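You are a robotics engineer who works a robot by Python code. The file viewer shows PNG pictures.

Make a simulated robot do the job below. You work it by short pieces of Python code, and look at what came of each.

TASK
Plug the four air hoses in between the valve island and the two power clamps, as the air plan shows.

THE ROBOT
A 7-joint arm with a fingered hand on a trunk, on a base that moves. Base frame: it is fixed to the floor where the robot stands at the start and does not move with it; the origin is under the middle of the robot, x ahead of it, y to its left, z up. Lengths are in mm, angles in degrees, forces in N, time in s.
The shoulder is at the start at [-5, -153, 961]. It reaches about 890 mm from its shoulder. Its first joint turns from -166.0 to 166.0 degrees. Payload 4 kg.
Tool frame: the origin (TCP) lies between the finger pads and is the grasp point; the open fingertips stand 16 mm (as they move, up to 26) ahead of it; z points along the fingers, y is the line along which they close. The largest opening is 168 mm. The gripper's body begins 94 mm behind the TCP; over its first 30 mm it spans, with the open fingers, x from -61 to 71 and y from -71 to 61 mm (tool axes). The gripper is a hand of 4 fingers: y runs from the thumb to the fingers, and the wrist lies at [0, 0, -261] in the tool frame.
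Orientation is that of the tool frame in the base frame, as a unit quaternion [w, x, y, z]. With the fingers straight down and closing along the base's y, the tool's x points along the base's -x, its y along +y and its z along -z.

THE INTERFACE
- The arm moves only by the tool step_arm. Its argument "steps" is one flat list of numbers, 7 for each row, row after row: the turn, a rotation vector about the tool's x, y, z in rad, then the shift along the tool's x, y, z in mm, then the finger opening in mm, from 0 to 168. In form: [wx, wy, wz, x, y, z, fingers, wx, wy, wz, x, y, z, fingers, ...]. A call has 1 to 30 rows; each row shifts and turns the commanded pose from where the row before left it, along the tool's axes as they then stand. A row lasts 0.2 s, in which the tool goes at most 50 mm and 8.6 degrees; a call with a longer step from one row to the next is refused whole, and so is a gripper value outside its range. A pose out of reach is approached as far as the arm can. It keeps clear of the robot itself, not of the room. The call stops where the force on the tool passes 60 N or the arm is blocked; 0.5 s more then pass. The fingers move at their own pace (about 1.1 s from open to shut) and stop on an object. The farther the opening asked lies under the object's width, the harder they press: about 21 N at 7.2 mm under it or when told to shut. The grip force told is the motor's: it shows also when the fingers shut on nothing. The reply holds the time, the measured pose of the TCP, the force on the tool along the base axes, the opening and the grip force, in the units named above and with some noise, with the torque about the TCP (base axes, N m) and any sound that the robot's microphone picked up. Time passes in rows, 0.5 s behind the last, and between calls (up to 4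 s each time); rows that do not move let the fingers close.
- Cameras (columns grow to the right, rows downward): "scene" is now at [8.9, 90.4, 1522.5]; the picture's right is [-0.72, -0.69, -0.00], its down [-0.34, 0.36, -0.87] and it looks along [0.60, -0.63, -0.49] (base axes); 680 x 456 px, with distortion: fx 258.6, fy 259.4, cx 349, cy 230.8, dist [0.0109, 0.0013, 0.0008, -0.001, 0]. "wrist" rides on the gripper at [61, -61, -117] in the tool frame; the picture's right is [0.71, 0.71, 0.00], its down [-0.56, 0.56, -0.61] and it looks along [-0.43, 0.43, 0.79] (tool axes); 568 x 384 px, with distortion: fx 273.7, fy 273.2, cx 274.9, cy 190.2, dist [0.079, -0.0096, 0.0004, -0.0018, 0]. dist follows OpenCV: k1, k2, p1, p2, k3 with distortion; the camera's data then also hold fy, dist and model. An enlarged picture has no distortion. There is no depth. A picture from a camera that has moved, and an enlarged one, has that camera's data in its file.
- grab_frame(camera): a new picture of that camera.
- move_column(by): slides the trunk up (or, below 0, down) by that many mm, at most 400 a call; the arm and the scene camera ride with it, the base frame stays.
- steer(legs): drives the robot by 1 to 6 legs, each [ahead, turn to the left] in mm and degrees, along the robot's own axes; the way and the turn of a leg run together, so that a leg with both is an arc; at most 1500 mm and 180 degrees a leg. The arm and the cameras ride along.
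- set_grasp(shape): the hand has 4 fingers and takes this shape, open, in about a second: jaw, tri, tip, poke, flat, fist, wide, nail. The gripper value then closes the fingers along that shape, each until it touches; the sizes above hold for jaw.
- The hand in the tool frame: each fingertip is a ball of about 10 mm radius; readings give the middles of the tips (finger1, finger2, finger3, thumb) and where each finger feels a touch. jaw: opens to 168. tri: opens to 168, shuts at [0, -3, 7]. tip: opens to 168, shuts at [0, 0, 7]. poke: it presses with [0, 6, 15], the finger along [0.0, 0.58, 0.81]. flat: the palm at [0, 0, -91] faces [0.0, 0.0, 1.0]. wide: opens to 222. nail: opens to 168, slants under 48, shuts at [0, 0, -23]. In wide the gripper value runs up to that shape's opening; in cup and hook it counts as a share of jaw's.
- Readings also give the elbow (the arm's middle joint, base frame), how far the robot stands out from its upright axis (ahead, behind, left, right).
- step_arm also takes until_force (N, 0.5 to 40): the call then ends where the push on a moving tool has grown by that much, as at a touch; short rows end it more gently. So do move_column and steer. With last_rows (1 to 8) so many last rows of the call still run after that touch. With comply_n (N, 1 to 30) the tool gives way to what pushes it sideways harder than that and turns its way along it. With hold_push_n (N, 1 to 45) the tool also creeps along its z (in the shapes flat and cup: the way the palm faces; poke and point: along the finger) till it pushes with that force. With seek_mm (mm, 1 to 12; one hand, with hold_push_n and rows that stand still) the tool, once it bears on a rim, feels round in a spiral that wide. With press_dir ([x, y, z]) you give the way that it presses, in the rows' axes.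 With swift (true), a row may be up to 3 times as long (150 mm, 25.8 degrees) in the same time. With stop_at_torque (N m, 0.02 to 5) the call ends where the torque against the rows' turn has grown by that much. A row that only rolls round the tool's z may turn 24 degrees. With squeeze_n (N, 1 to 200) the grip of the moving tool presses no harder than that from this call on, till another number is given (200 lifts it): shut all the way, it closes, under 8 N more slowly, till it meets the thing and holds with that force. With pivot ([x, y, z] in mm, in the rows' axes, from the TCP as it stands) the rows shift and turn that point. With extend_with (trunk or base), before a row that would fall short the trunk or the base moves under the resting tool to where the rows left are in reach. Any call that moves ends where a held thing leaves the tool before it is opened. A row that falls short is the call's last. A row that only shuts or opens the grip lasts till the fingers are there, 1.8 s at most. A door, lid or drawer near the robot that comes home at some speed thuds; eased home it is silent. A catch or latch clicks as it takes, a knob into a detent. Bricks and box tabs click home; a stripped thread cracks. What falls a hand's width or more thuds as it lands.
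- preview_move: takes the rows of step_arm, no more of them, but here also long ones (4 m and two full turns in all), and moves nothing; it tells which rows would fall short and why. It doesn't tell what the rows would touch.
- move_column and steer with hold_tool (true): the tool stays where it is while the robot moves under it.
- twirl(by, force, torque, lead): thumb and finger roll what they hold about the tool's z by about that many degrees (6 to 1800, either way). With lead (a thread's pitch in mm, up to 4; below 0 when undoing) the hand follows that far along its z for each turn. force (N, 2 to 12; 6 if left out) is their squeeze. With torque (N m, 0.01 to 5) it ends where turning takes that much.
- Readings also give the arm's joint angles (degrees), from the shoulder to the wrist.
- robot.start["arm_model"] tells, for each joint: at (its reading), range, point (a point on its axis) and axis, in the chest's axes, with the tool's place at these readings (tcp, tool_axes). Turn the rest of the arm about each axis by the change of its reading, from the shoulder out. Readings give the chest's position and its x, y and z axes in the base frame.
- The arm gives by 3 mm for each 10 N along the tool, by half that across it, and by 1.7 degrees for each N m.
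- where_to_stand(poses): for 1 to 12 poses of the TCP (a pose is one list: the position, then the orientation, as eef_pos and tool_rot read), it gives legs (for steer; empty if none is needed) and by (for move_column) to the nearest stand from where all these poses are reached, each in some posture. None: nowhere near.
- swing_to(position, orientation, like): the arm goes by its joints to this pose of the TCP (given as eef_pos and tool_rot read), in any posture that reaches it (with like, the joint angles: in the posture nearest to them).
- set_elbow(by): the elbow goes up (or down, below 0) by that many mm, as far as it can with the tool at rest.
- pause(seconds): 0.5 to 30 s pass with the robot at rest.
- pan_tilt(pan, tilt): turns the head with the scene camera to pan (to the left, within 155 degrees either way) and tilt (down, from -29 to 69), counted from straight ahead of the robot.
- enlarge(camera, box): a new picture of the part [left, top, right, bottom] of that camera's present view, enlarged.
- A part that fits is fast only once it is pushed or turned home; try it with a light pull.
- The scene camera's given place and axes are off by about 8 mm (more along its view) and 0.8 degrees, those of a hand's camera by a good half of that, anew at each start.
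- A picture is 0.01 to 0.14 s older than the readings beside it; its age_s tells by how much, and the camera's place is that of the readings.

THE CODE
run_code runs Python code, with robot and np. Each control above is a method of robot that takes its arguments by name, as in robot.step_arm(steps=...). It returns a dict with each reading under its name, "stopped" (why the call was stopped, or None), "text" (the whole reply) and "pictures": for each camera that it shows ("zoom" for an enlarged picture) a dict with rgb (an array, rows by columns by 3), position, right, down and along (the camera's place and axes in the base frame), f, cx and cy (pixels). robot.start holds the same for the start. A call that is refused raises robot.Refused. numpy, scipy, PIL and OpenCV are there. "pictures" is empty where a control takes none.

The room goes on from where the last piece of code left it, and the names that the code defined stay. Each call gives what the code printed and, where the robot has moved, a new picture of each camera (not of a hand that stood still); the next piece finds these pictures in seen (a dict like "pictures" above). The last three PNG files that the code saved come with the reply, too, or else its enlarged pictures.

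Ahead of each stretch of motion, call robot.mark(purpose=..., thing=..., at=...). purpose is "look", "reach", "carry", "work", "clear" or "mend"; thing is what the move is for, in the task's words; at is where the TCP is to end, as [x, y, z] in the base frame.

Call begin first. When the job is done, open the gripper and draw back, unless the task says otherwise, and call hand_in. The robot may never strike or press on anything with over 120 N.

Request:
begin()

```text
The code runs in /workdir/runs/start0.
t: 0.0
eef_pos: [106.2, -398.1, 1135.0]
tool_rot: [0.0, 0.0, 1.0, 0.0]
ft_force: [0.8, 0.4, 0.4]
ft_torque: [-0.03, -0.01, 0.0]
width: 167.7
grasp_force: 0.1
shape: jaw
fingertips: [[93.5, 0.2, 6.8], [-0.7, 92.6, 6.6], [-93.1, -0.1, 6.8], [-0.1, -92.6, 8.1]]
joint angles: [112.9, -47.3, -9.0, 87.8, 0.1, 101.2, -155.8]
elbow: [-5.9, -146.0, 1303.9]
trunk travel left (down, up): [-525.0, 65.0]
robot x, y, heading: [-3.5, -2.9, -0.0]
stands out: [255.0, 255.0, 267.0, 503.0]
chest position: [-0.5, -2.0, 1041.0]
chest axes: [[1.0, 0.0, 0.0001], [0.0, 1.0, 0.0001], [-0.0001, -0.0001, 1.0]]
head pan, tilt: [-46.4, 29.6]
at 0 s; pictures: scene, wrist
```

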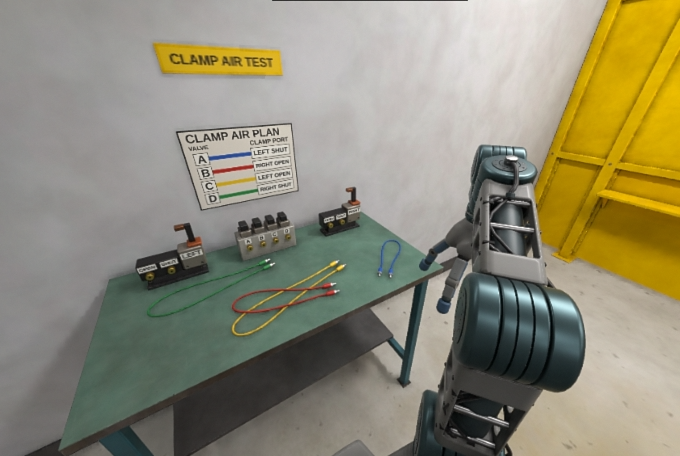

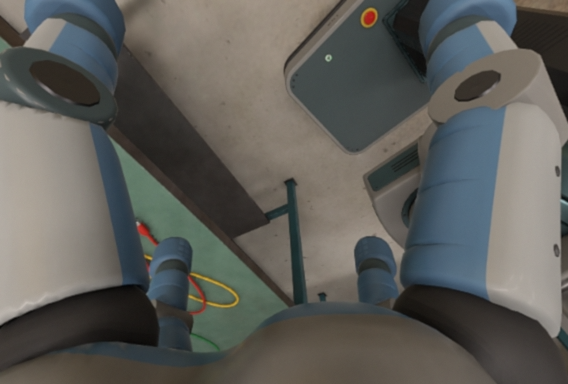

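```python
import json
print({k:v for k,v in robot.start.items() if k not in ('pictures','text')})
from PIL import Image
def save(p,name): Image.fromarray(p['rgb']).save(name)
for i,b in enumerate([[165,110,315,215],[125,200,305,320],[220,180,420,345]]):
    r=robot.enlarge(camera='scene',box=b)
    p=r['pictures']['zoom']
    print({k:v for k,v in p.items() if k!='rgb'}, p['rgb'].shape)
    save(p,f'z{i}.png')
```

```text
{'stopped': None, 't': 0.0, 'eef_pos': [106.2, -398.1, 1135.0], 'tool_rot': [0.0, 0.0, 1.0, 0.0], 'ft_force': [0.8, 0.4, 0.4], 'ft_torque': [-0.03, -0.01, 0.0], 'width': 167.7, 'grasp_force': 0.1, 'shape': 'jaw', 'fingertips': [[93.5, 0.2, 6.8], [-0.7, 92.6, 6.6], [-93.1, -0.1, 6.8], [-0.1, -92.6, 8.1]], 'joint angles': [112.9, -47.3, -9.0, 87.8, 0.1, 101.2, -155.8], 'elbow': [-5.9, -146.0, 1303.9], 'trunk travel left (down, up)': [-525.0, 65.0], 'robot x, y, heading': [-3.5, -2.9, -0.0], 'stands out': [255.0, 255.0, 267.0, 503.0], 'chest position': [-0.5, -2.0, 1041.0], 'chest axes': [[1.0, 0.0, 0.0001], [0.0, 1.0, 0.0001], [-0.0001, -0.0001, 1.0]], 'head pan, tilt': [-46.4, 29.6], 'arm_model': {'at': [112.93, -47.25, -8.99, 87.84, 0.07, 101.16, -155.76], 'range': [[-164.0, 164.0], [-135.0, 135.0], [-84.0, 118.0], [2.0, 147.0], [-84.0, 84.0], [-115.0, 115.0], [-172.0, 172.0]], 'point': [[60.1, 0.1, -159.7], [-4.6, -152.8, -79.7], [-4.6, -152.8, 0.1], [-6.9, -147.8, 264.7], [75.8, -330.6, 340.9], [105.9, -397.6, 355.4], [105.9, -397.6, 285.4]], 'axis': [[-0.0001, -0.0001, -1.0], [-0.0001, -0.0001, -1.0], [0.9113, 0.4119, -0.0001], [0.9113, 0.4119, -0.0001], [0.0796, -0.1763, -0.9811], [0.9118, 0.4107, 0.0002], [0.0001, 0.0001, -1.0]], 'slides': [False, False, False, False, False, False, False], 'tcp': [106.0, -397.6, 94.6], 'tool_axes': [[-1.0, -0.0001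, -0.0001], [-0.0001, 1.0, 0.0001], [0.0001, 0.0001, -1.0]]}}
{'position': array([   8.9,   90.4, 1522.5]), 'right': array([-7.244e-01, -6.894e-01, -1.000e-04]), 'down': array([-0.3406,  0.358 , -0.8694]), 'along': array([ 0.5994, -0.6297, -0.4941]), 'f': 1127.1, 'cx': 811.7, 'cy': 524.0, 'age_s': 0.047} (455, 680, 3)
{'position': array([   8.9,   90.4, 1522.5]), 'right': array([-7.244e-01, -6.894e-01, -1.000e-04]), 'down': array([-0.3406,  0.358 , -0.8694]), 'along': array([ 0.5994, -0.6297, -0.4941]), 'f': 986.8, 'cx': 846.3, 'cy': 117.0, 'age_s': 0.047} (455, 680, 3)
{'position': array([   8.9,   90.4, 1522.5]), 'right': array([-7.244e-01, -6.894e-01, -1.000e-04]), 'down': array([-0.3406,  0.358 , -0.8694]), 'along': array([ 0.5994, -0.6297, -0.4941]), 'f': 717.4, 'cx': 419.5, 'cy': 140.5, 'age_s': 0.047} (455, 680, 3)
at 0 s; pictures: z0.png, z1.png, z2.png
```

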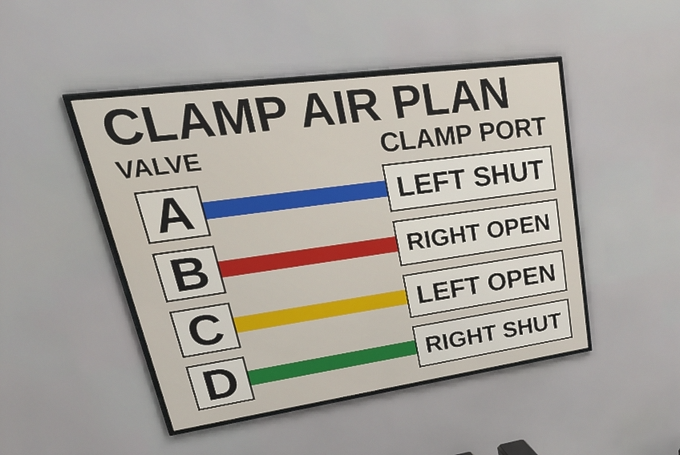

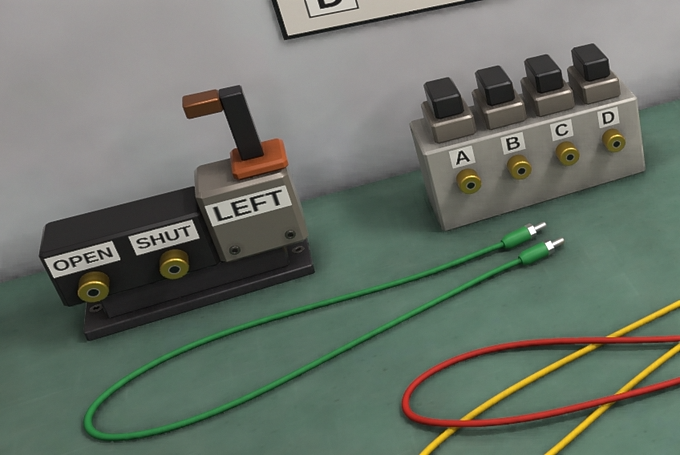

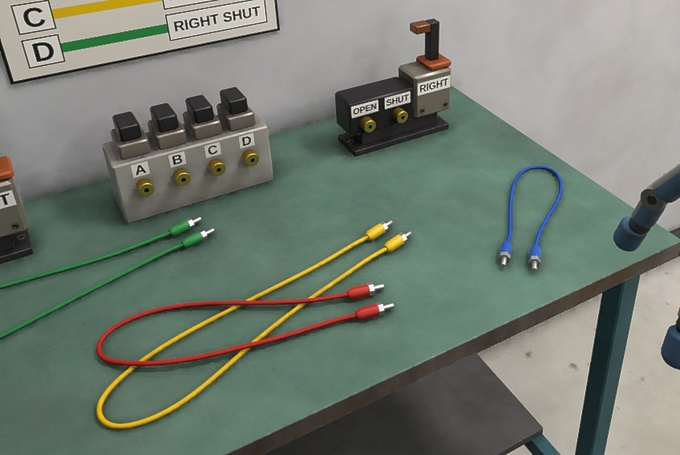

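```python
import cv2
from scipy.spatial.transform import Rotation as Rot
np.set_printoptions(precision=2,suppress=True,linewidth=160)
S0=robot.start['pictures']['scene']; W0=robot.start['pictures']['wrist']
print({k:v for k,v in S0.items() if k!='rgb'})
print({k:v for k,v in W0.items() if k!='rgb'})
def ray(p,u,v):
    if 'dist' in p and p['dist'] is not None:
        K=np.array([[p['f'],0,p['cx']],[0,p.get('fy',p['f']),p['cy']],[0,0,1.]])
        x,y=cv2.undistortPointsIter(np.array([[[u,v]]],float),K,np.array(p['dist'],float),None,None,(3,100,1e-9))[0,0]
    else:
        x=(u-p['cx'])/p['f']; y=(v-p['cy'])/p['f']
    d=np.array(p['right'])*x+np.array(p['down'])*y+np.array(p['along'])
    return np.array(p['position'],float), d/np.linalg.norm(d)
def onz(p,u,v,z):
    o,d=ray(p,u,v); return o+d*(z-o[2])/d[2]
def proj(p,X):
    X=np.atleast_2d(np.array(X,float))-np.array(p['position'])
    c=np.stack([X@np.array(p['right']),X@np.array(p['down']),X@np.array(p['along'])],1)
    if 'dist' in p and p['dist'] is not None:
        K=np.array([[p['f'],0,p['cx']],[0,p.get('fy',p['f']),p['cy']],[0,0,1.]])
        return cv2.projectPoints(c,np.zeros(3),np.zeros(3),K,np.array(p['dist'],float))[0][:,0]
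    return np.stack([c[:,0]/c[:,2]*p['f']+p['cx'],c[:,1]/c[:,2]*p['f']+p['cy']],1)
def tri(rays):
    A=np.zeros((3,3));b=np.zeros(3)
    for o,d in rays:
        M=np.eye(3)-np.outer(d,d);A+=M;b+=M@o
    X=np.linalg.solve(A,b)
    return X,[float(np.linalg.norm(np.cross(X-o,d))) for o,d in rays]
Z={}
def zoom(name,cam,box):
    p=robot.enlarge(camera=cam,box=[float(x) for x in box])['pictures']['zoom']; Z[name]=p; save(p,name+'.png'); return p
zoom('a0','scene',[360,220,480,400])
zoom('a1','scene',[290,250,360,305])
zoom('a2','scene',[230,210,305,275])
```

```text
{'position': array([   8.9,   90.4, 1522.5]), 'right': array([-0.72, -0.69, -0.  ]), 'down': array([-0.34,  0.36, -0.87]), 'along': array([ 0.6 , -0.63, -0.49]), 'f': 258.6, 'cx': 349.0, 'cy': 230.8, 'fy': 259.4, 'dist': array([ 0.01,  0.  ,  0.  , -0.  ,  0.  ]), 'model': 'radial', 'age_s': 0.047}
{'position': array([  45.3, -457.9, 1251.8]), 'right': array([-0.71,  0.71,  0.  ]), 'down': array([0.56, 0.56, 0.62]), 'along': array([ 0.44,  0.44, -0.79]), 'f': 273.7, 'cx': 274.9, 'cy': 190.2, 'fy': 273.2, 'dist': array([ 0.08, -0.01,  0.  , -0.  ,  0.  ]), 'model': 'radial', 'age_s': 0.023}
at 0 s; pictures: a0.png, a1.png, a2.png
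```

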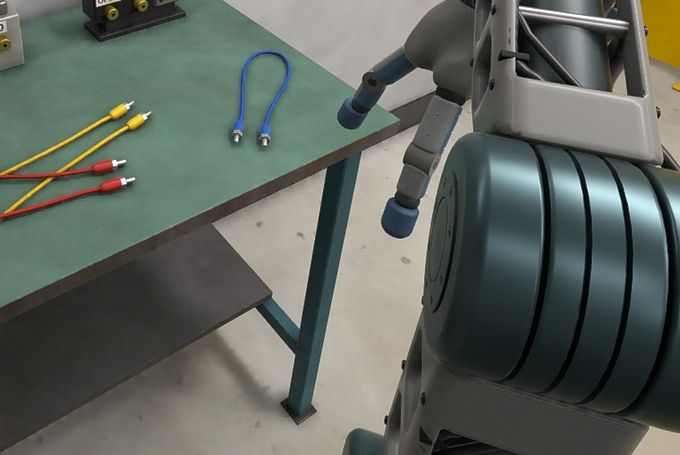

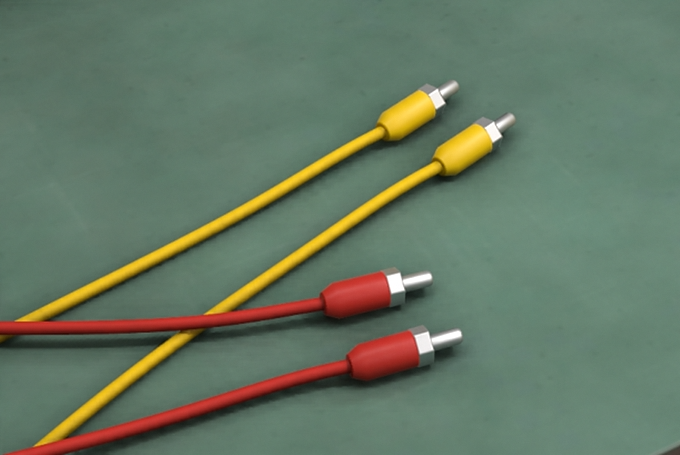

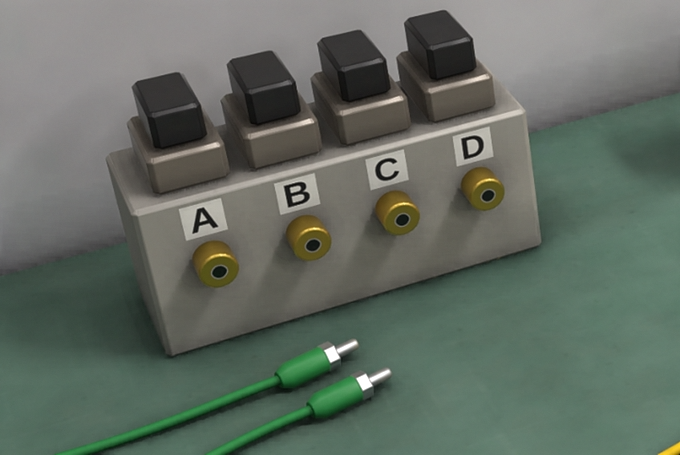

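```python
foot=onz(Z['a0'],298,412,0);print('foot',foot)
for z in [700,750,800,850,900]:
    print(z,'legtop',onz(Z['a0'],345,153,z-30),'corner',onz(Z['a0'],400,120,z), onz(S0,60,451,z),onz(S0,110,279,z),onz(S0,362,211,z))
zoom('w0','wrist',[110,190,260,350]);
```

```text
foot [ 386.74 -771.67   -0.  ]
700 legtop [ 435.91 -886.85  670.  ] corner [  392.1 -1019.5   700. ] [759.53 371.3  700.  ] [1517.61  171.57  700.  ] [ 1141.47 -1239.7    700.  ]
750 legtop [ 410.86 -829.53  720.  ] corner [ 368.8  -952.03  750.  ] [713.9  354.22 750.  ] [1425.89  166.63  750.  ] [ 1072.62 -1158.84   750.  ]
800 legtop [ 385.82 -772.21  770.  ] corner [ 345.51 -884.56  800.  ] [668.27 337.15 800.  ] [1334.18  161.7   800.  ] [ 1003.77 -1077.99   800.  ]
850 legtop [ 360.77 -714.9   820.  ] corner [ 322.21 -817.08  850.  ] [622.64 320.07 850.  ] [1242.46  156.76  850.  ] [ 934.92 -997.13  850.  ]
900 legtop [ 335.73 -657.58  870.  ] corner [ 298.92 -749.61  900.  ] [577.01 302.99 900.  ] [1150.75  151.83  900.  ] [ 866.07 -916.27  900.  ]
at 0 s; pictures: w0.png
```

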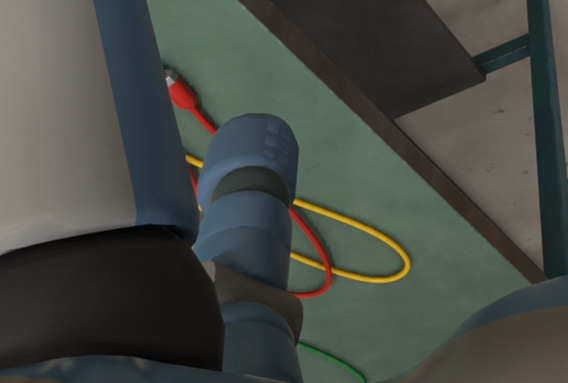

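```python
print(tri([ray(Z['w0'],181,95),ray(Z['a1'],384,357)]))
print(tri([ray(Z['w0'],171,76),ray(Z['a1'],424,346)]))
z=800
cs=[onz(Z['a0'],400,120,z), onz(S0,60,451,z),onz(S0,110,279,z),onz(S0,362,211,z)]
for i in range(4):
    d=cs[(i+1)%4]-cs[i]; print(cs[i],np.linalg.norm(d),np.degrees(np.arctan2(d[1],d[0])))
print('island bottom',onz(Z['a2'],171,356,z),onz(Z['a2'],541,244,z))
for n,uv in dict(y1=(407,113),y2=(464,148),r1=(357,296),r2=(384,357),y1t=(456,86),y2t=(513,118),r1t=(431,277),r2t=(461,336)).items(): print(n,onz(Z['a1'],*uv,z+8))
for n,uv in dict(g1=(302,368),g2=(335,398),g1t=(357,344),g2t=(390,374)).items(): print(n,onz(Z['a2'],*uv,z+8))
for n,uv in dict(b1=(239,127),b2=(266,131),b1t=(236,145),b2t=(264,148)).items(): print(n,onz(Z['a0'],*uv,z+8))
zoom('a3','scene',[310,180,375,240]);zoom('a4','scene',[130,220,215,295]);zoom('a5','scene',[360,235,410,285])
```

```text
(array([ 525.36, -360.5 ,  868.95]), [11.094928024641272, 11.094928024641241])
(array([ 516.84, -376.93,  866.8 ]), [13.285165885857923, 13.285165885857843])
[ 345.51 -884.56  800.  ] 1263.6169148726835 75.20119405406606
[668.27 337.15 800.  ] 688.6327387399554 -14.760305818120584
[1334.18  161.7   800.  ] 1282.9590037199152 -104.92377947218492
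[ 1003.77 -1077.99   800.  ] 686.0939143475148 163.62463256971904
island bottom [1047.73 -283.56  800.  ] [ 981.73 -537.18  800.  ]
y1 [ 719.59 -550.71  808.  ]
y2 [ 674.72 -550.42  808.  ]
r1 [ 629.24 -431.75  808.  ]
r2 [ 588.4 -411.9  808. ]
y1t [ 717.93 -586.85  808.  ]
y2t [ 674.18 -587.65  808.  ]
r1t [ 612.99 -466.39  808.  ]
r2t [ 572.21 -447.05  808.  ]
g1 [ 961.65 -332.15  808.  ]
g2 [ 917.62 -329.97  808.  ]
g1t [ 959.08 -371.4   808.  ]
g2t [ 914.28 -368.24  808.  ]
b1 [ 534.6  -663.16  808.  ]
b2 [ 494.3  -686.35  808.  ]
b1t [ 508.81 -621.45  808.  ]
b2t [ 470.47 -647.35  808.  ]
at 0 s; pictures: a3.png, a4.png, a5.png
```

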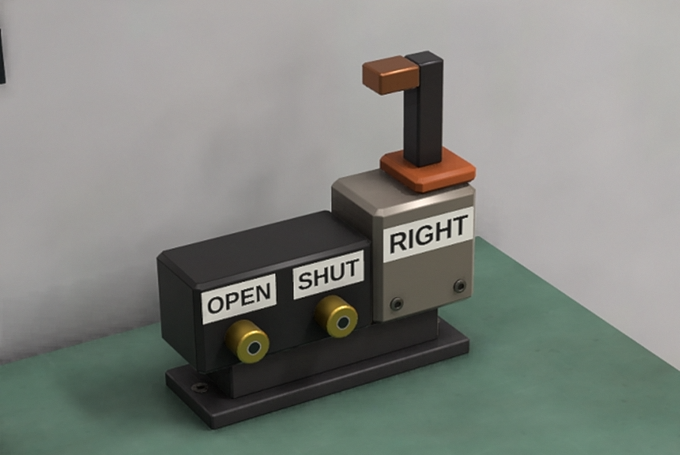

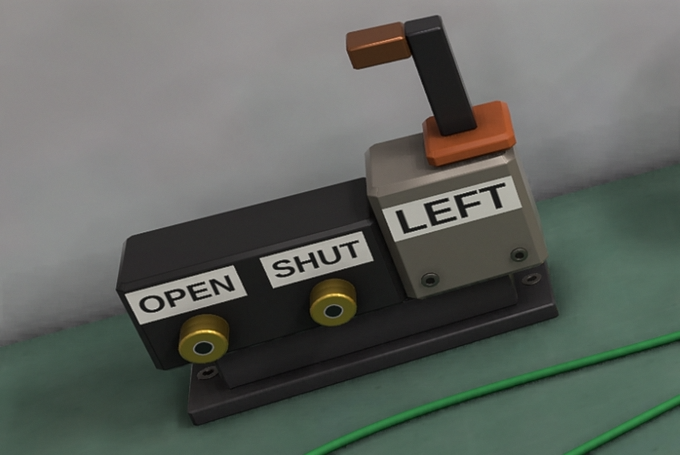

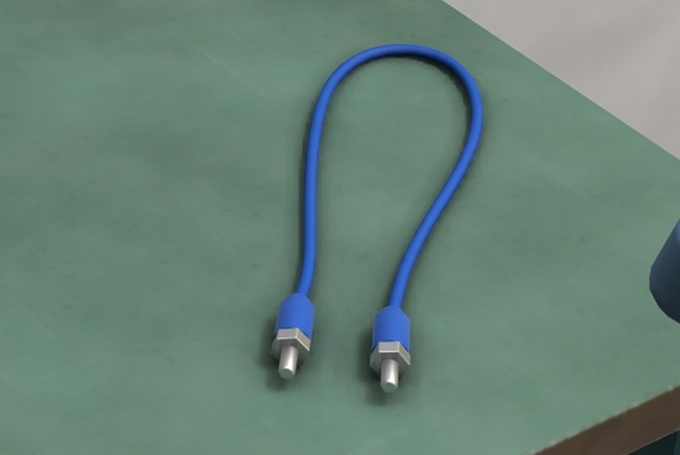

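```python
ZT=860
th=np.radians(-14.8); U=np.array([np.cos(th),np.sin(th),0]); V=np.array([-np.sin(th),np.cos(th),0]); ZZ=np.array([0,0,1.])
def uv(X): X=np.array(X); return np.array([X@U,X@V,X[2]])
def onu(p,a,b,u):
    o,d=ray(p,a,b); return o+d*(u-o@U)/(d@U)
for c in [onz(Z['a0'],400,120,ZT), onz(S0,60,451,ZT),onz(S0,110,279,ZT),onz(S0,362,211,ZT)]: print('corner',uv(c))
print('foot',uv(foot))
il=uv(onz(Z['a2'],171,356,ZT));ir=uv(onz(Z['a2'],541,244,ZT));print('island',il,ir)
uf=(il[0]+ir[0])/2
print('top of face',uv(onu(Z['a2'],133,215,uf)),uv(onu(Z['a2'],526,113,uf)))
for n,q in dict(A=(219,271),B=(313,245),C=(402,219),D=(488,195)).items(): print(n,[uv(onu(Z['a2'],*q,uf-d)) for d in (15,20)])
print('L base',uv(onz(Z['a4'],193,424,ZT)),uv(onz(Z['a4'],557,316,ZT)))
print('R base',uv(onz(Z['a3'],214,428,ZT)),uv(onz(Z['a3'],468,352,ZT)))
for n,p,q in [('LO','a4',(203,347)),('LS','a4',(333,311)),('RO','a3',(253,347)),('RS','a3',(343,322))]: print(n,uv(onu(Z[p],*q,uf-18)))
# shelf
print('shelf',tri([ray(Z['a0'],272,292),ray(Z['a0'],272,292)]) if 0 else '')
for zz in (150,200,250,300): print(zz,uv(onz(Z['a0'],272,292,zz)),uv(onz(Z['a0'],298,348,zz)),uv(onz(W0,266,214,zz)))
print('base', [ (onz(W0,*q,zz)) for q in [(285,72),(355,150),(340,0)] for zz in (250,350)])
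for n,q in dict(r_rear=(349,365),r_cone=(360,363),r_hex0=(414,349),r_hex1=(433,344),r_tip=(461,336),r_top=(385,339),r_bot=(391,374)).items(): print(n,uv(onz(Z['a1'],*q,ZT+9)))
print(Z['a1']['f'])
zoom('h0','scene',[405,205,500,325]);zoom('h1','wrist',[270,0,460,260]);
```

```text
corner [ 512.29 -695.81  860.  ]
corner [512.27 462.87 860.  ]
corner [1143.71  463.31  860.  ]
corner [1141.17 -713.11  860.  ]
foot [ 571.03 -647.28   -0.  ]
island [994.06   1.48 860.  ] [ 994.96 -238.83  860.  ]
top of face [994.51   3.05 961.8 ] [ 994.51 -239.12  960.51]
A [array([979.51, -34.42, 918.05]), array([974.51, -33.79, 921.09])]
B [array([979.51, -90.64, 917.61]), array([974.51, -89.73, 920.65])]
C [array([ 979.51, -146.52,  918.15]), array([ 974.51, -145.33,  921.19])]
D [array([ 979.51, -202.86,  917.88]), array([ 974.51, -201.39,  920.93])]
L base [991.38 337.32 860.  ] [989.46 136.42 860.  ]
R base [ 990.63 -394.01  860.  ] [ 989.95 -593.62  860.  ]
LO [976.51 313.   919.65]
LS [976.51 247.41 919.07]
RO [ 976.51 -417.77  920.24]
RS [ 976.51 -484.72  919.88]
shelf 
150 [ 770.53 -721.35  150.  ] [ 622.98 -673.39  150.  ] [719.77 432.78 150.  ]
200 [ 741.93 -691.81  200.  ] [ 599.76 -645.6   200.  ] [694.41 393.57 200.  ]
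250 [ 713.34 -662.26  250.  ] [ 576.53 -617.8   250.  ] [669.04 354.37 250.  ]
300 [ 684.74 -632.72  300.  ] [ 553.31 -590.    300.  ] [643.67 315.16 300.  ]
base [array([ 209.14, -244.18,  250.  ]), array([ 192.78, -265.52,  350.  ]), array([214.93, 181.47, 250.  ]), array([198.  , 117.64, 350.  ]), array([ -39.55, -270.67,  250.  ]), array([ -31.08, -289.36,  350.  ])]
r_rear [ 618.87 -203.97  869.  ]
r_cone [ 617.48 -208.57  869.  ]
r_hex0 [ 612.85 -232.54  869.  ]
r_hex1 [ 611.24 -241.09  869.  ]
r_tip [ 609.2  -253.97  869.  ]
r_top [ 624.98 -224.75  869.  ]
r_bot [ 604.57 -216.79  869.  ]
2150.2
at 0 s; pictures: h0.png, h1.png
```

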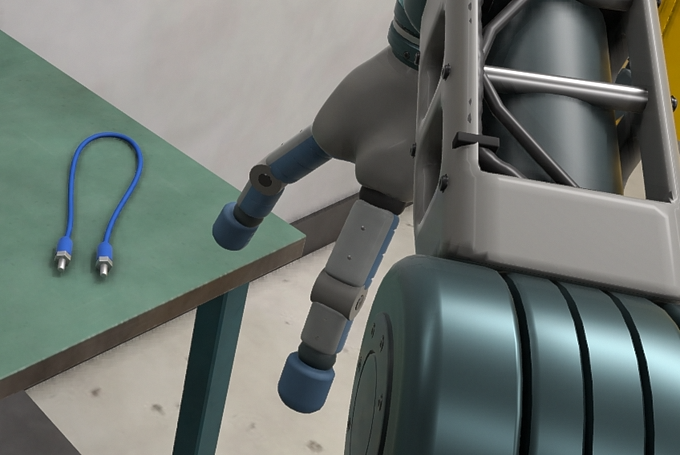

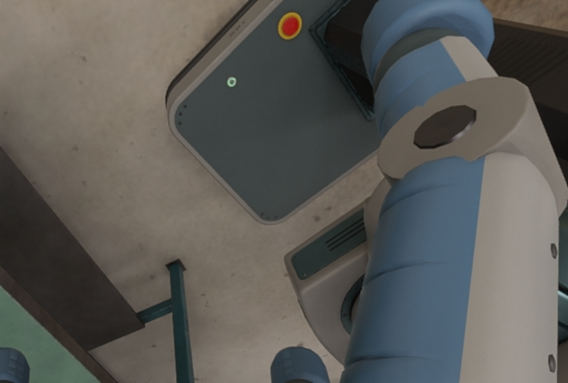

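```python
zoom('a6','scene',[225,250,300,300]);zoom('a7','scene',[140,270,260,345]);zoom('a8','scene',[170,115,300,215])
robot.mark(purpose='look',thing='bench with the air hoses',at=[106,-398,1135])
r=robot.pan_tilt(pan=-20,tilt=55)
print(r['text'])
S1=robot.grab_frame(camera='scene')['pictures']['scene']
print({k:v for k,v in S1.items() if k!='rgb'})
Image.fromarray(S1['rgb']).resize((1360,912),Image.LANCZOS).save('s1.png')
```

```text
t: 1.3
eef_pos: [106.2, -398.1, 1135.0]
tool_rot: [0.0, 0.0, 1.0, 0.0]
ft_force: [0.4, 0.5, -1.1]
ft_torque: [-0.01, 0.0, -0.01]
width: 167.7
grasp_force: 0.0
shape: jaw
fingertips: [[93.5, 0.2, 6.8], [-0.7, 92.6, 6.6], [-93.1, -0.1, 6.8], [-0.1, -92.6, 8.1]]
joint angles: [112.9, -47.3, -9.0, 87.8, 0.1, 101.2, -155.8]
elbow: [-5.9, -146.0, 1303.9]
trunk travel left (down, up): [-525.0, 65.0]
robot x, y, heading: [-3.5, -2.9, -0.0]
stands out: [255.0, 255.0, 267.0, 503.0]
chest position: [-0.5, -2.0, 1041.0]
chest axes: [[1.0, 0.0, 0.0001], [0.0, 1.0, 0.0001], [-0.0001, -0.0001, 1.0]]
head pan, tilt: [-19.9, 55.1]
{'position': array([  13.5,  136.3, 1482.3]), 'right': array([-0.34, -0.94, -0.  ]), 'down': array([-0.77,  0.28, -0.57]), 'along': array([ 0.54, -0.2 , -0.82]), 'f': 258.6, 'cx': 349.0, 'cy': 230.8, 'fy': 259.4, 'dist': array([ 0.01,  0.  ,  0.  , -0.  ,  0.  ]), 'model': 'radial', 'age_s': 0.029}
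at 1 s; pictures: scene, wrist, a7.png, a8.png, s1.png
```

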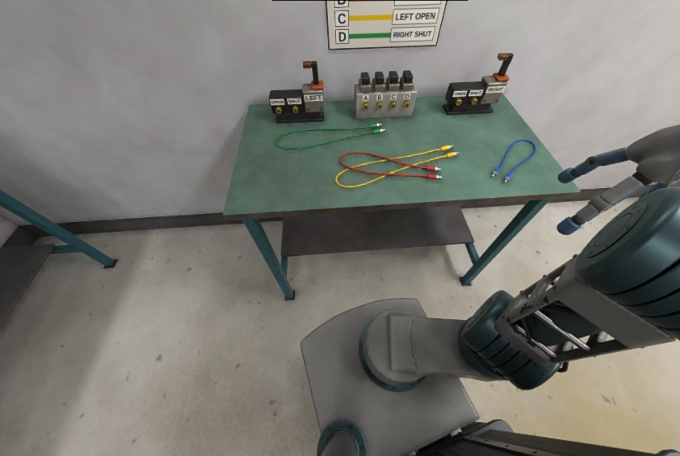

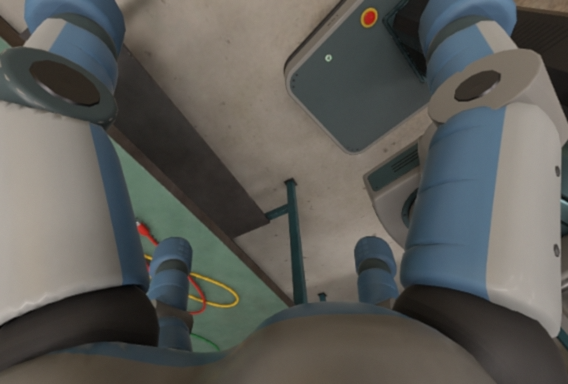

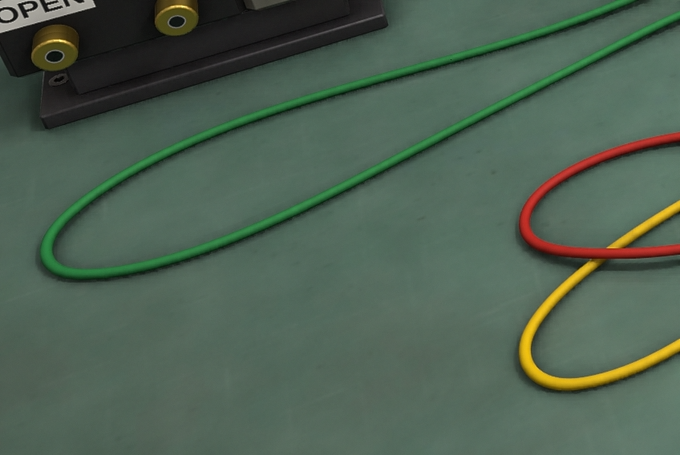

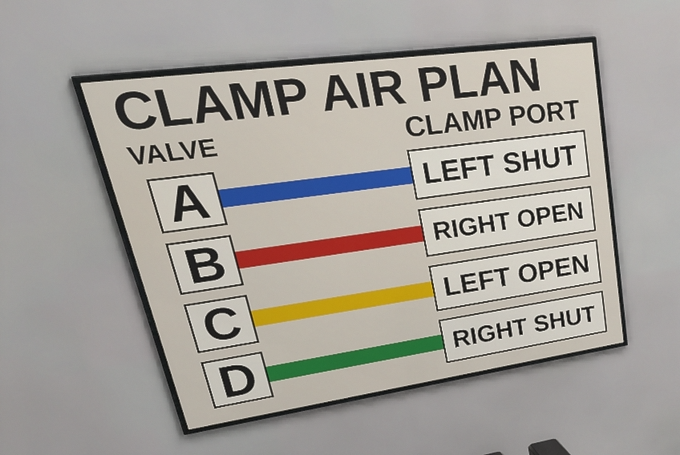

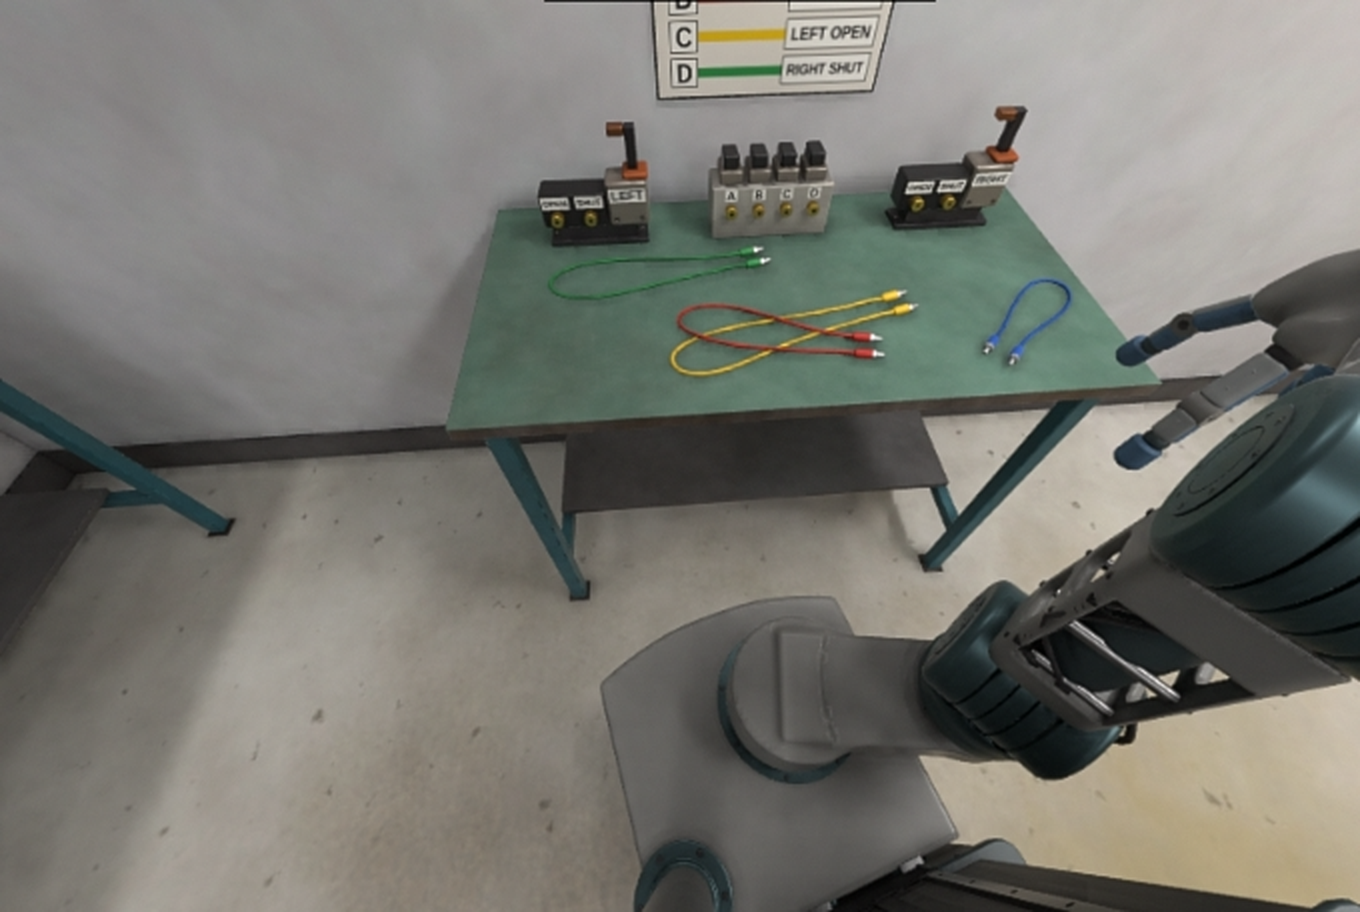

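```python
for q in [(602,687),(650,648),(700,620),(770,600),(835,598),(957,838),(640,860)]:
    print(q,onz(S1,q[0]/2,q[1]/2,875))
print('j1 ring',onz(S1,720/2,690/2,881),onz(S1,795/2,782/2,881))
for q in [(447,429),(1160,383),(498,210),(1003,187)]: print('corner',uv(onz(S1,q[0]/2,q[1]/2,ZT)))
for q in [(580,592),(932,563)]: print('foot',uv(onz(S1,q[0]/2,q[1]/2,0)))
for q in [(563,512),(946,484)]: print('shelf',uv(onz(S1,q[0]/2,q[1]/2,240)))
AM=robot.start['arm_model']
J0=np.array(AM['at']);JR=np.array(AM['range']);JP=np.array(AM['point']);JA=np.array(AM['axis']);JA/=np.linalg.norm(JA,axis=1)[:,None]
def fk(q,chest=np.zeros(3),Rc=np.eye(3),pts=False):
    R=np.eye(3);t=np.zeros(3);P=[]
    for i in range(7):
        P.append(chest+Rc@(R@JP[i]+t))
        Ri=Rot.from_rotvec(JA[i]*np.radians(q[i]-J0[i])).as_matrix()
        t=t+R@(JP[i]-Ri@JP[i]);R=R@Ri
    p=chest+Rc@(R@np.array(AM['tcp'])+t); Rt=Rc@R@np.array(AM['tool_axes']).T
    return (p,Rt,np.array(P)) if pts else (p,Rt)
print(fk(J0,np.array([-0.5,-2,1041]),pts=True))
for q4 in (2,20,40,87.8):
    q=J0.copy();q[3]=q4;P=fk(q,pts=True)[2];print(q4,np.linalg.norm(P[5]-P[2]))
zoom('b0','scene',[345,60,430,140]);zoom('b1','scene',[260,55,335,130]);zoom('b2','scene',[435,50,520,120]);
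```

```text
(602, 687) [165.84 192.93 875.  ]
(650, 648) [187.51 131.57 875.  ]
(700, 620) [198.04  66.92 875.  ]
(770, 600) [191.93 -20.72 875.  ]
(835, 598) [167.49 -95.65 875.  ]
(957, 838) [-77.5  -91.39 875.  ]
(640, 860) [  8.43 195.11 875.  ]
j1 ring [117.71  73.15 881.  ] [ 14.27  34.   881.  ]
corner [506.03 473.34 860.  ]
corner [ 499.61 -667.29  860.  ]
corner [1123.22  475.31  860.  ]
corner [1117.34 -674.99  860.  ]
foot [572.07 433.72   0.  ]
foot [ 568.59 -639.27    0.  ]
shelf [708.39 441.24 240.  ]
shelf [ 702.9  -636.97  240.  ]
(array([ 105.5, -399.6, 1135.6]), array([[-1., -0.,  0.],
       [-0.,  1.,  0.],
       [-0.,  0., -1.]]), array([[  59.6,   -1.9,  881.3],
       [  -5.1, -154.8,  961.3],
       [  -5.1, -154.8, 1041.1],
       [  -7.4, -149.8, 1305.7],
       [  75.3, -332.6, 1381.9],
       [ 105.4, -399.6, 1396.4],
       [ 105.4, -399.6, 1326.4]]))
2 549.8340298705356
20 552.8274658547788
40 540.2269204711567
87.8 445.507943725306
at 1 s; pictures: b0.png, b1.png, b2.png
```

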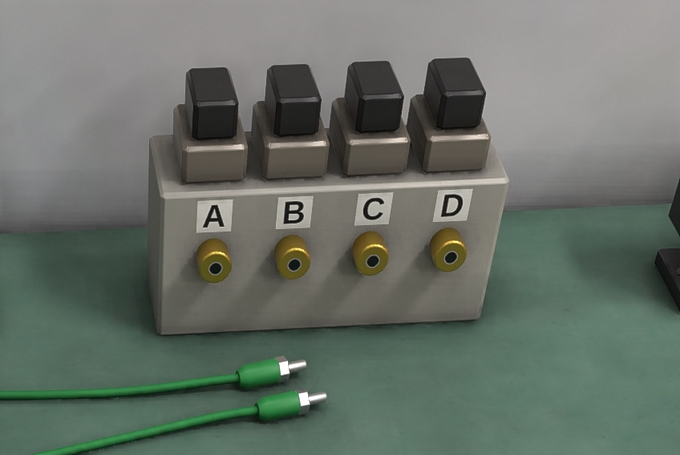

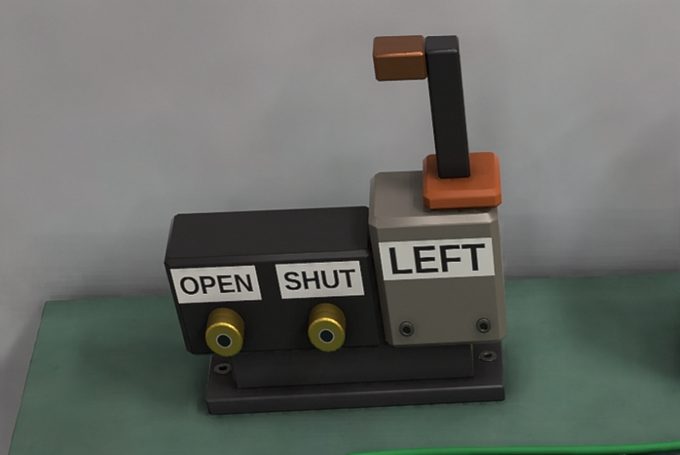

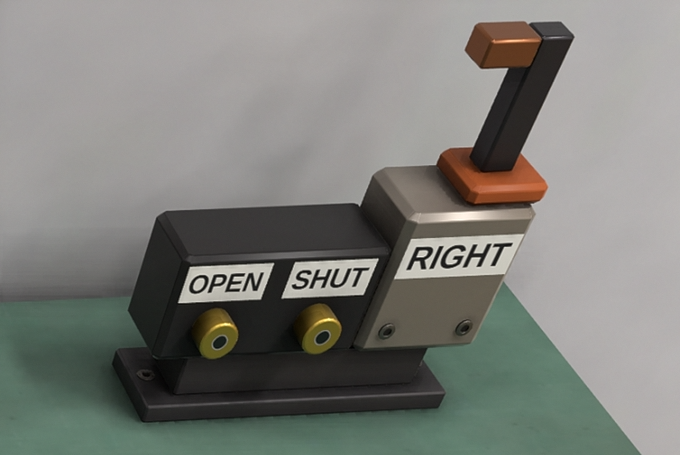

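```python
from scipy.optimize import least_squares
def drive(p,legs):
    x,y,h=p;h=np.radians(h)
    for L,a in legs:
        a=np.radians(a); c=L if abs(a)<1e-6 else 2*L/a*np.sin(a/2)
        x+=c*np.cos(h+a/2);y+=c*np.sin(h+a/2);h+=a
    return np.array([x,y,np.degrees(h)])
zoom('b3','scene',[420,135,545,195]);zoom('b4','scene',[325,140,440,200])
tgt=245*U-80*V
s=least_squares(lambda x: drive([-3.5,-2.9,0],[[70,x[0]],[x[1],-15-x[0]]])[:2]-tgt[:2],[-50,200])
legs=[[70,float(s.x[0])],[float(s.x[1]),float(-15-s.x[0])]];print(legs,tgt)
robot.mark(purpose='reach',thing='stand at the bench with the air hoses',at=[float(tgt[0]),float(tgt[1]-400),1195])
r=robot.move_column(by=60);print(r['stopped'])
r=robot.steer(legs=legs);print(r['text'])
S2=robot.grab_frame(camera='scene')['pictures']['scene']
def big(p,name,s=2): Image.fromarray(p['rgb']).resize((p['rgb'].shape[1]*s,p['rgb'].shape[0]*s),Image.LANCZOS).save(name)
big(S2,'s2.png')
```

```text
[[70, -52.74952973458689], [195.52273093302193, 37.74952973458689]] [ 216.44 -139.93    0.  ]
None
t: 7.2
eef_pos: [217.0, -547.0, 1196.1]
tool_rot: [0.0, 0.127, 0.992, 0.0]
ft_force: [-0.1, -0.2, 0.5]
ft_torque: [-0.03, -0.01, 0.0]
width: 167.7
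grasp_force: 0.0
shape: jaw
fingertips: [[93.5, 0.2, 6.8], [-0.7, 92.6, 6.6], [-93.1, -0.1, 6.8], [-0.1, -92.6, 8.1]]
joint angles: [113.0, -47.5, -8.9, 87.8, 0.0, 101.1, -155.6]
elbow: [169.3, -277.6, 1366.6]
trunk travel left (down, up): [-585.0, 5.0]
robot x, y, heading: [218.9, -134.9, -14.9]
stands out: [255.0, 260.0, 267.0, 503.0]
chest position: [216.1, -135.5, 1101.1]
chest axes: [[0.9674, -0.2533, 0.0001], [0.2533, 0.9674, 0.0001], [-0.0002, -0.0001, 1.0]]
head pan, tilt: [-19.9, 55.1]
at 7 s; pictures: scene, wrist, b3.png, b4.png, s2.png
```

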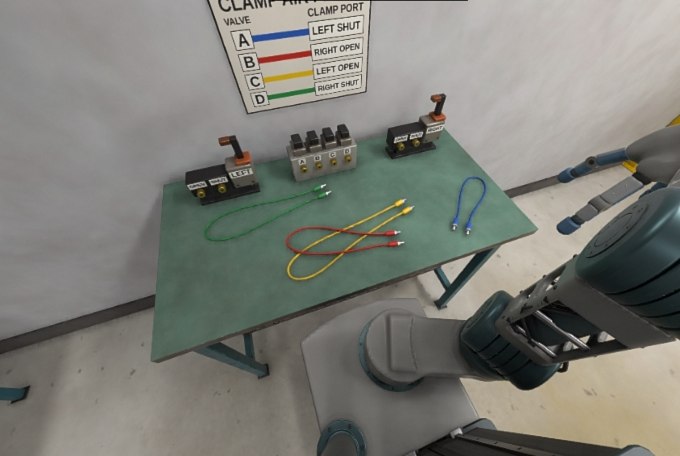

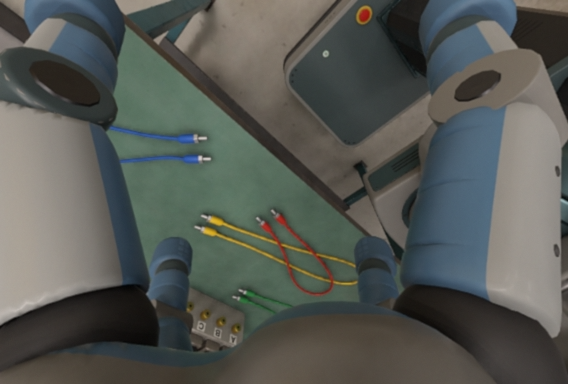

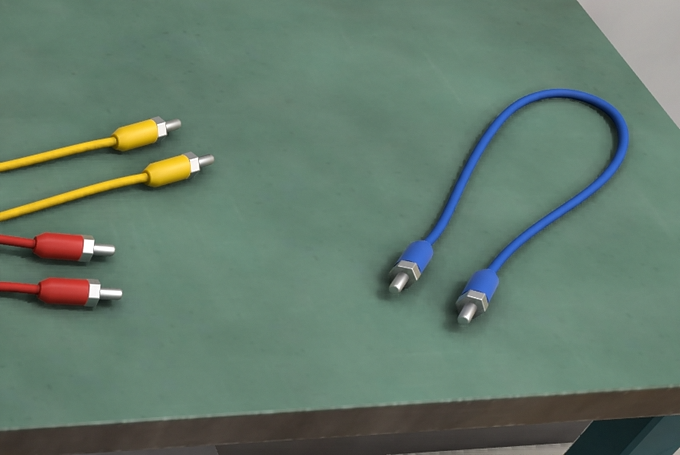

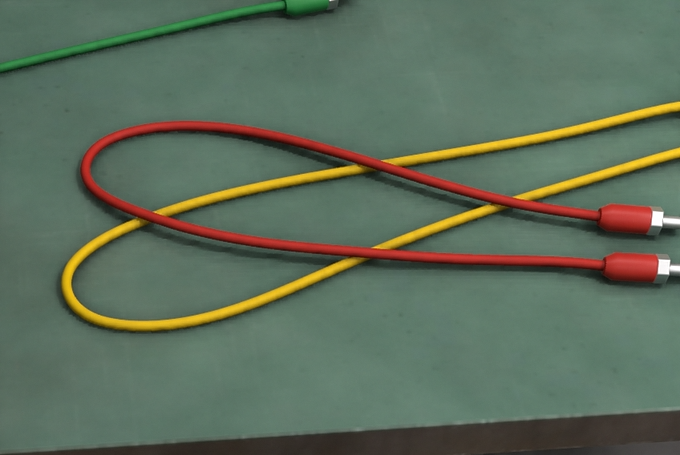

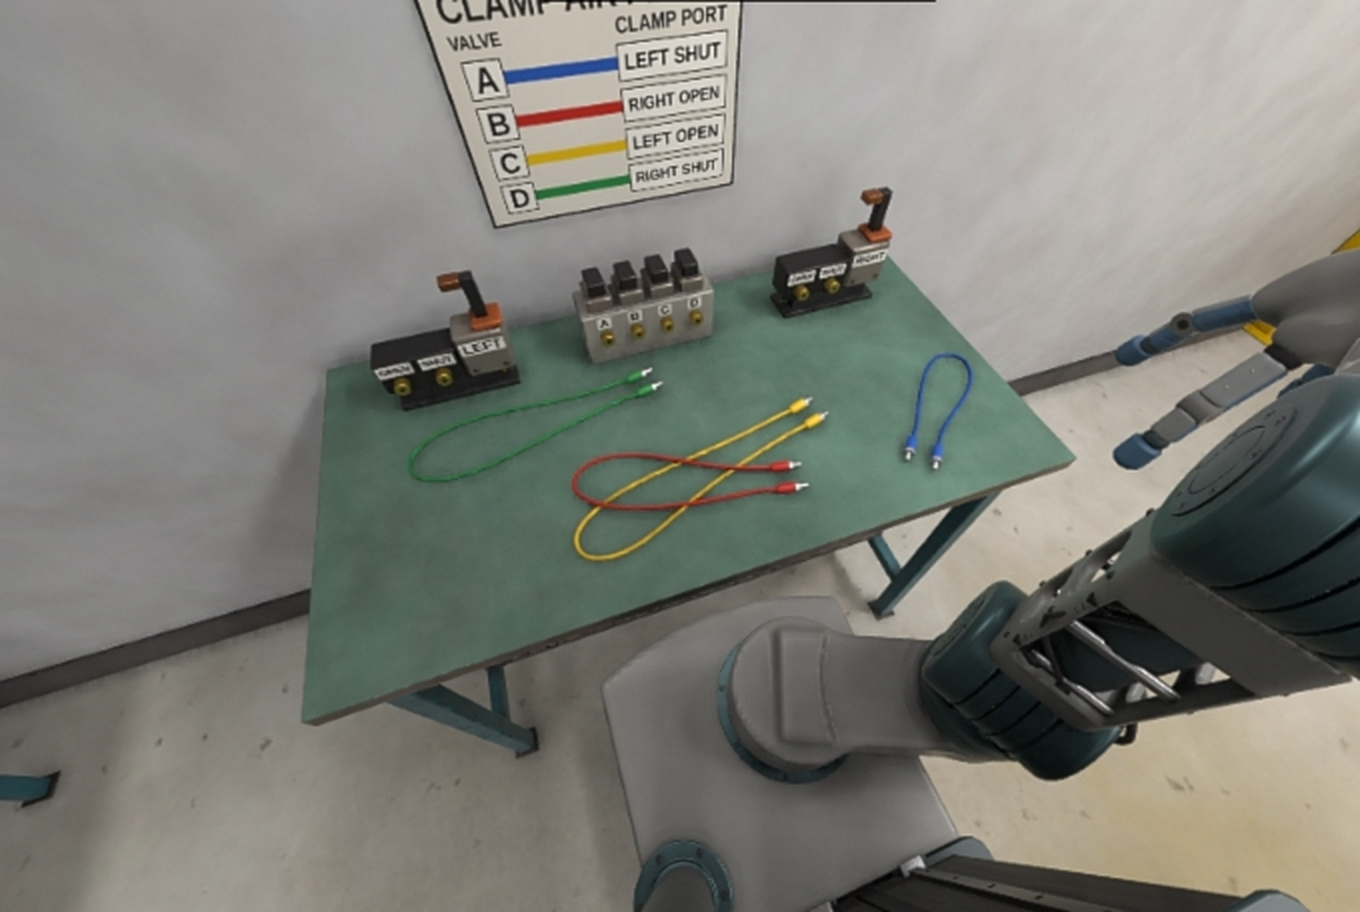

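```python
zoom('c0','scene',[280,120,365,200]);zoom('c1','scene',[180,130,265,210]);zoom('c2','scene',[380,90,455,165]);
```

```text
at 7 s; pictures: c0.png, c1.png, c2.png
```

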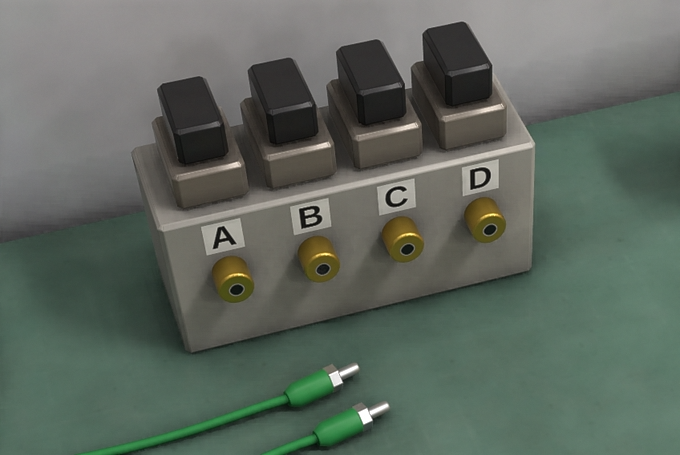

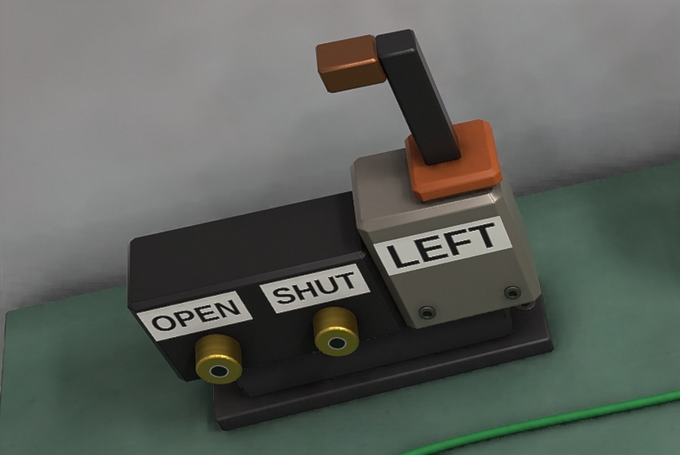

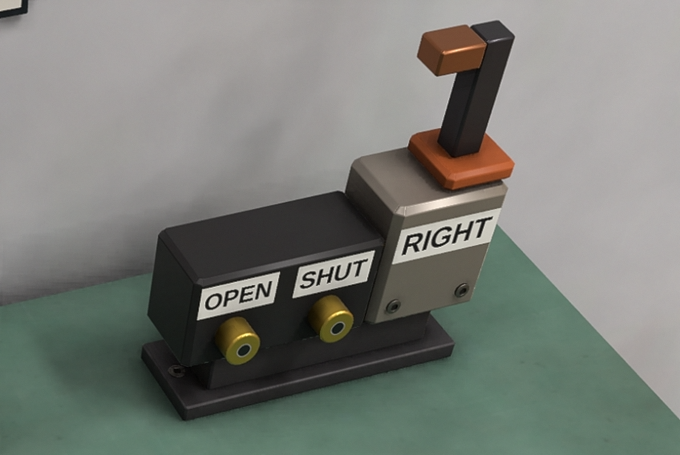

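```python
zoom('c3','scene',[375,185,485,255]);zoom('d0','wrist',[165,120,305,245]);zoom('d1','wrist',[180,275,275,350]);
```

```text
at 7 s; pictures: c3.png, d0.png, d1.png
```

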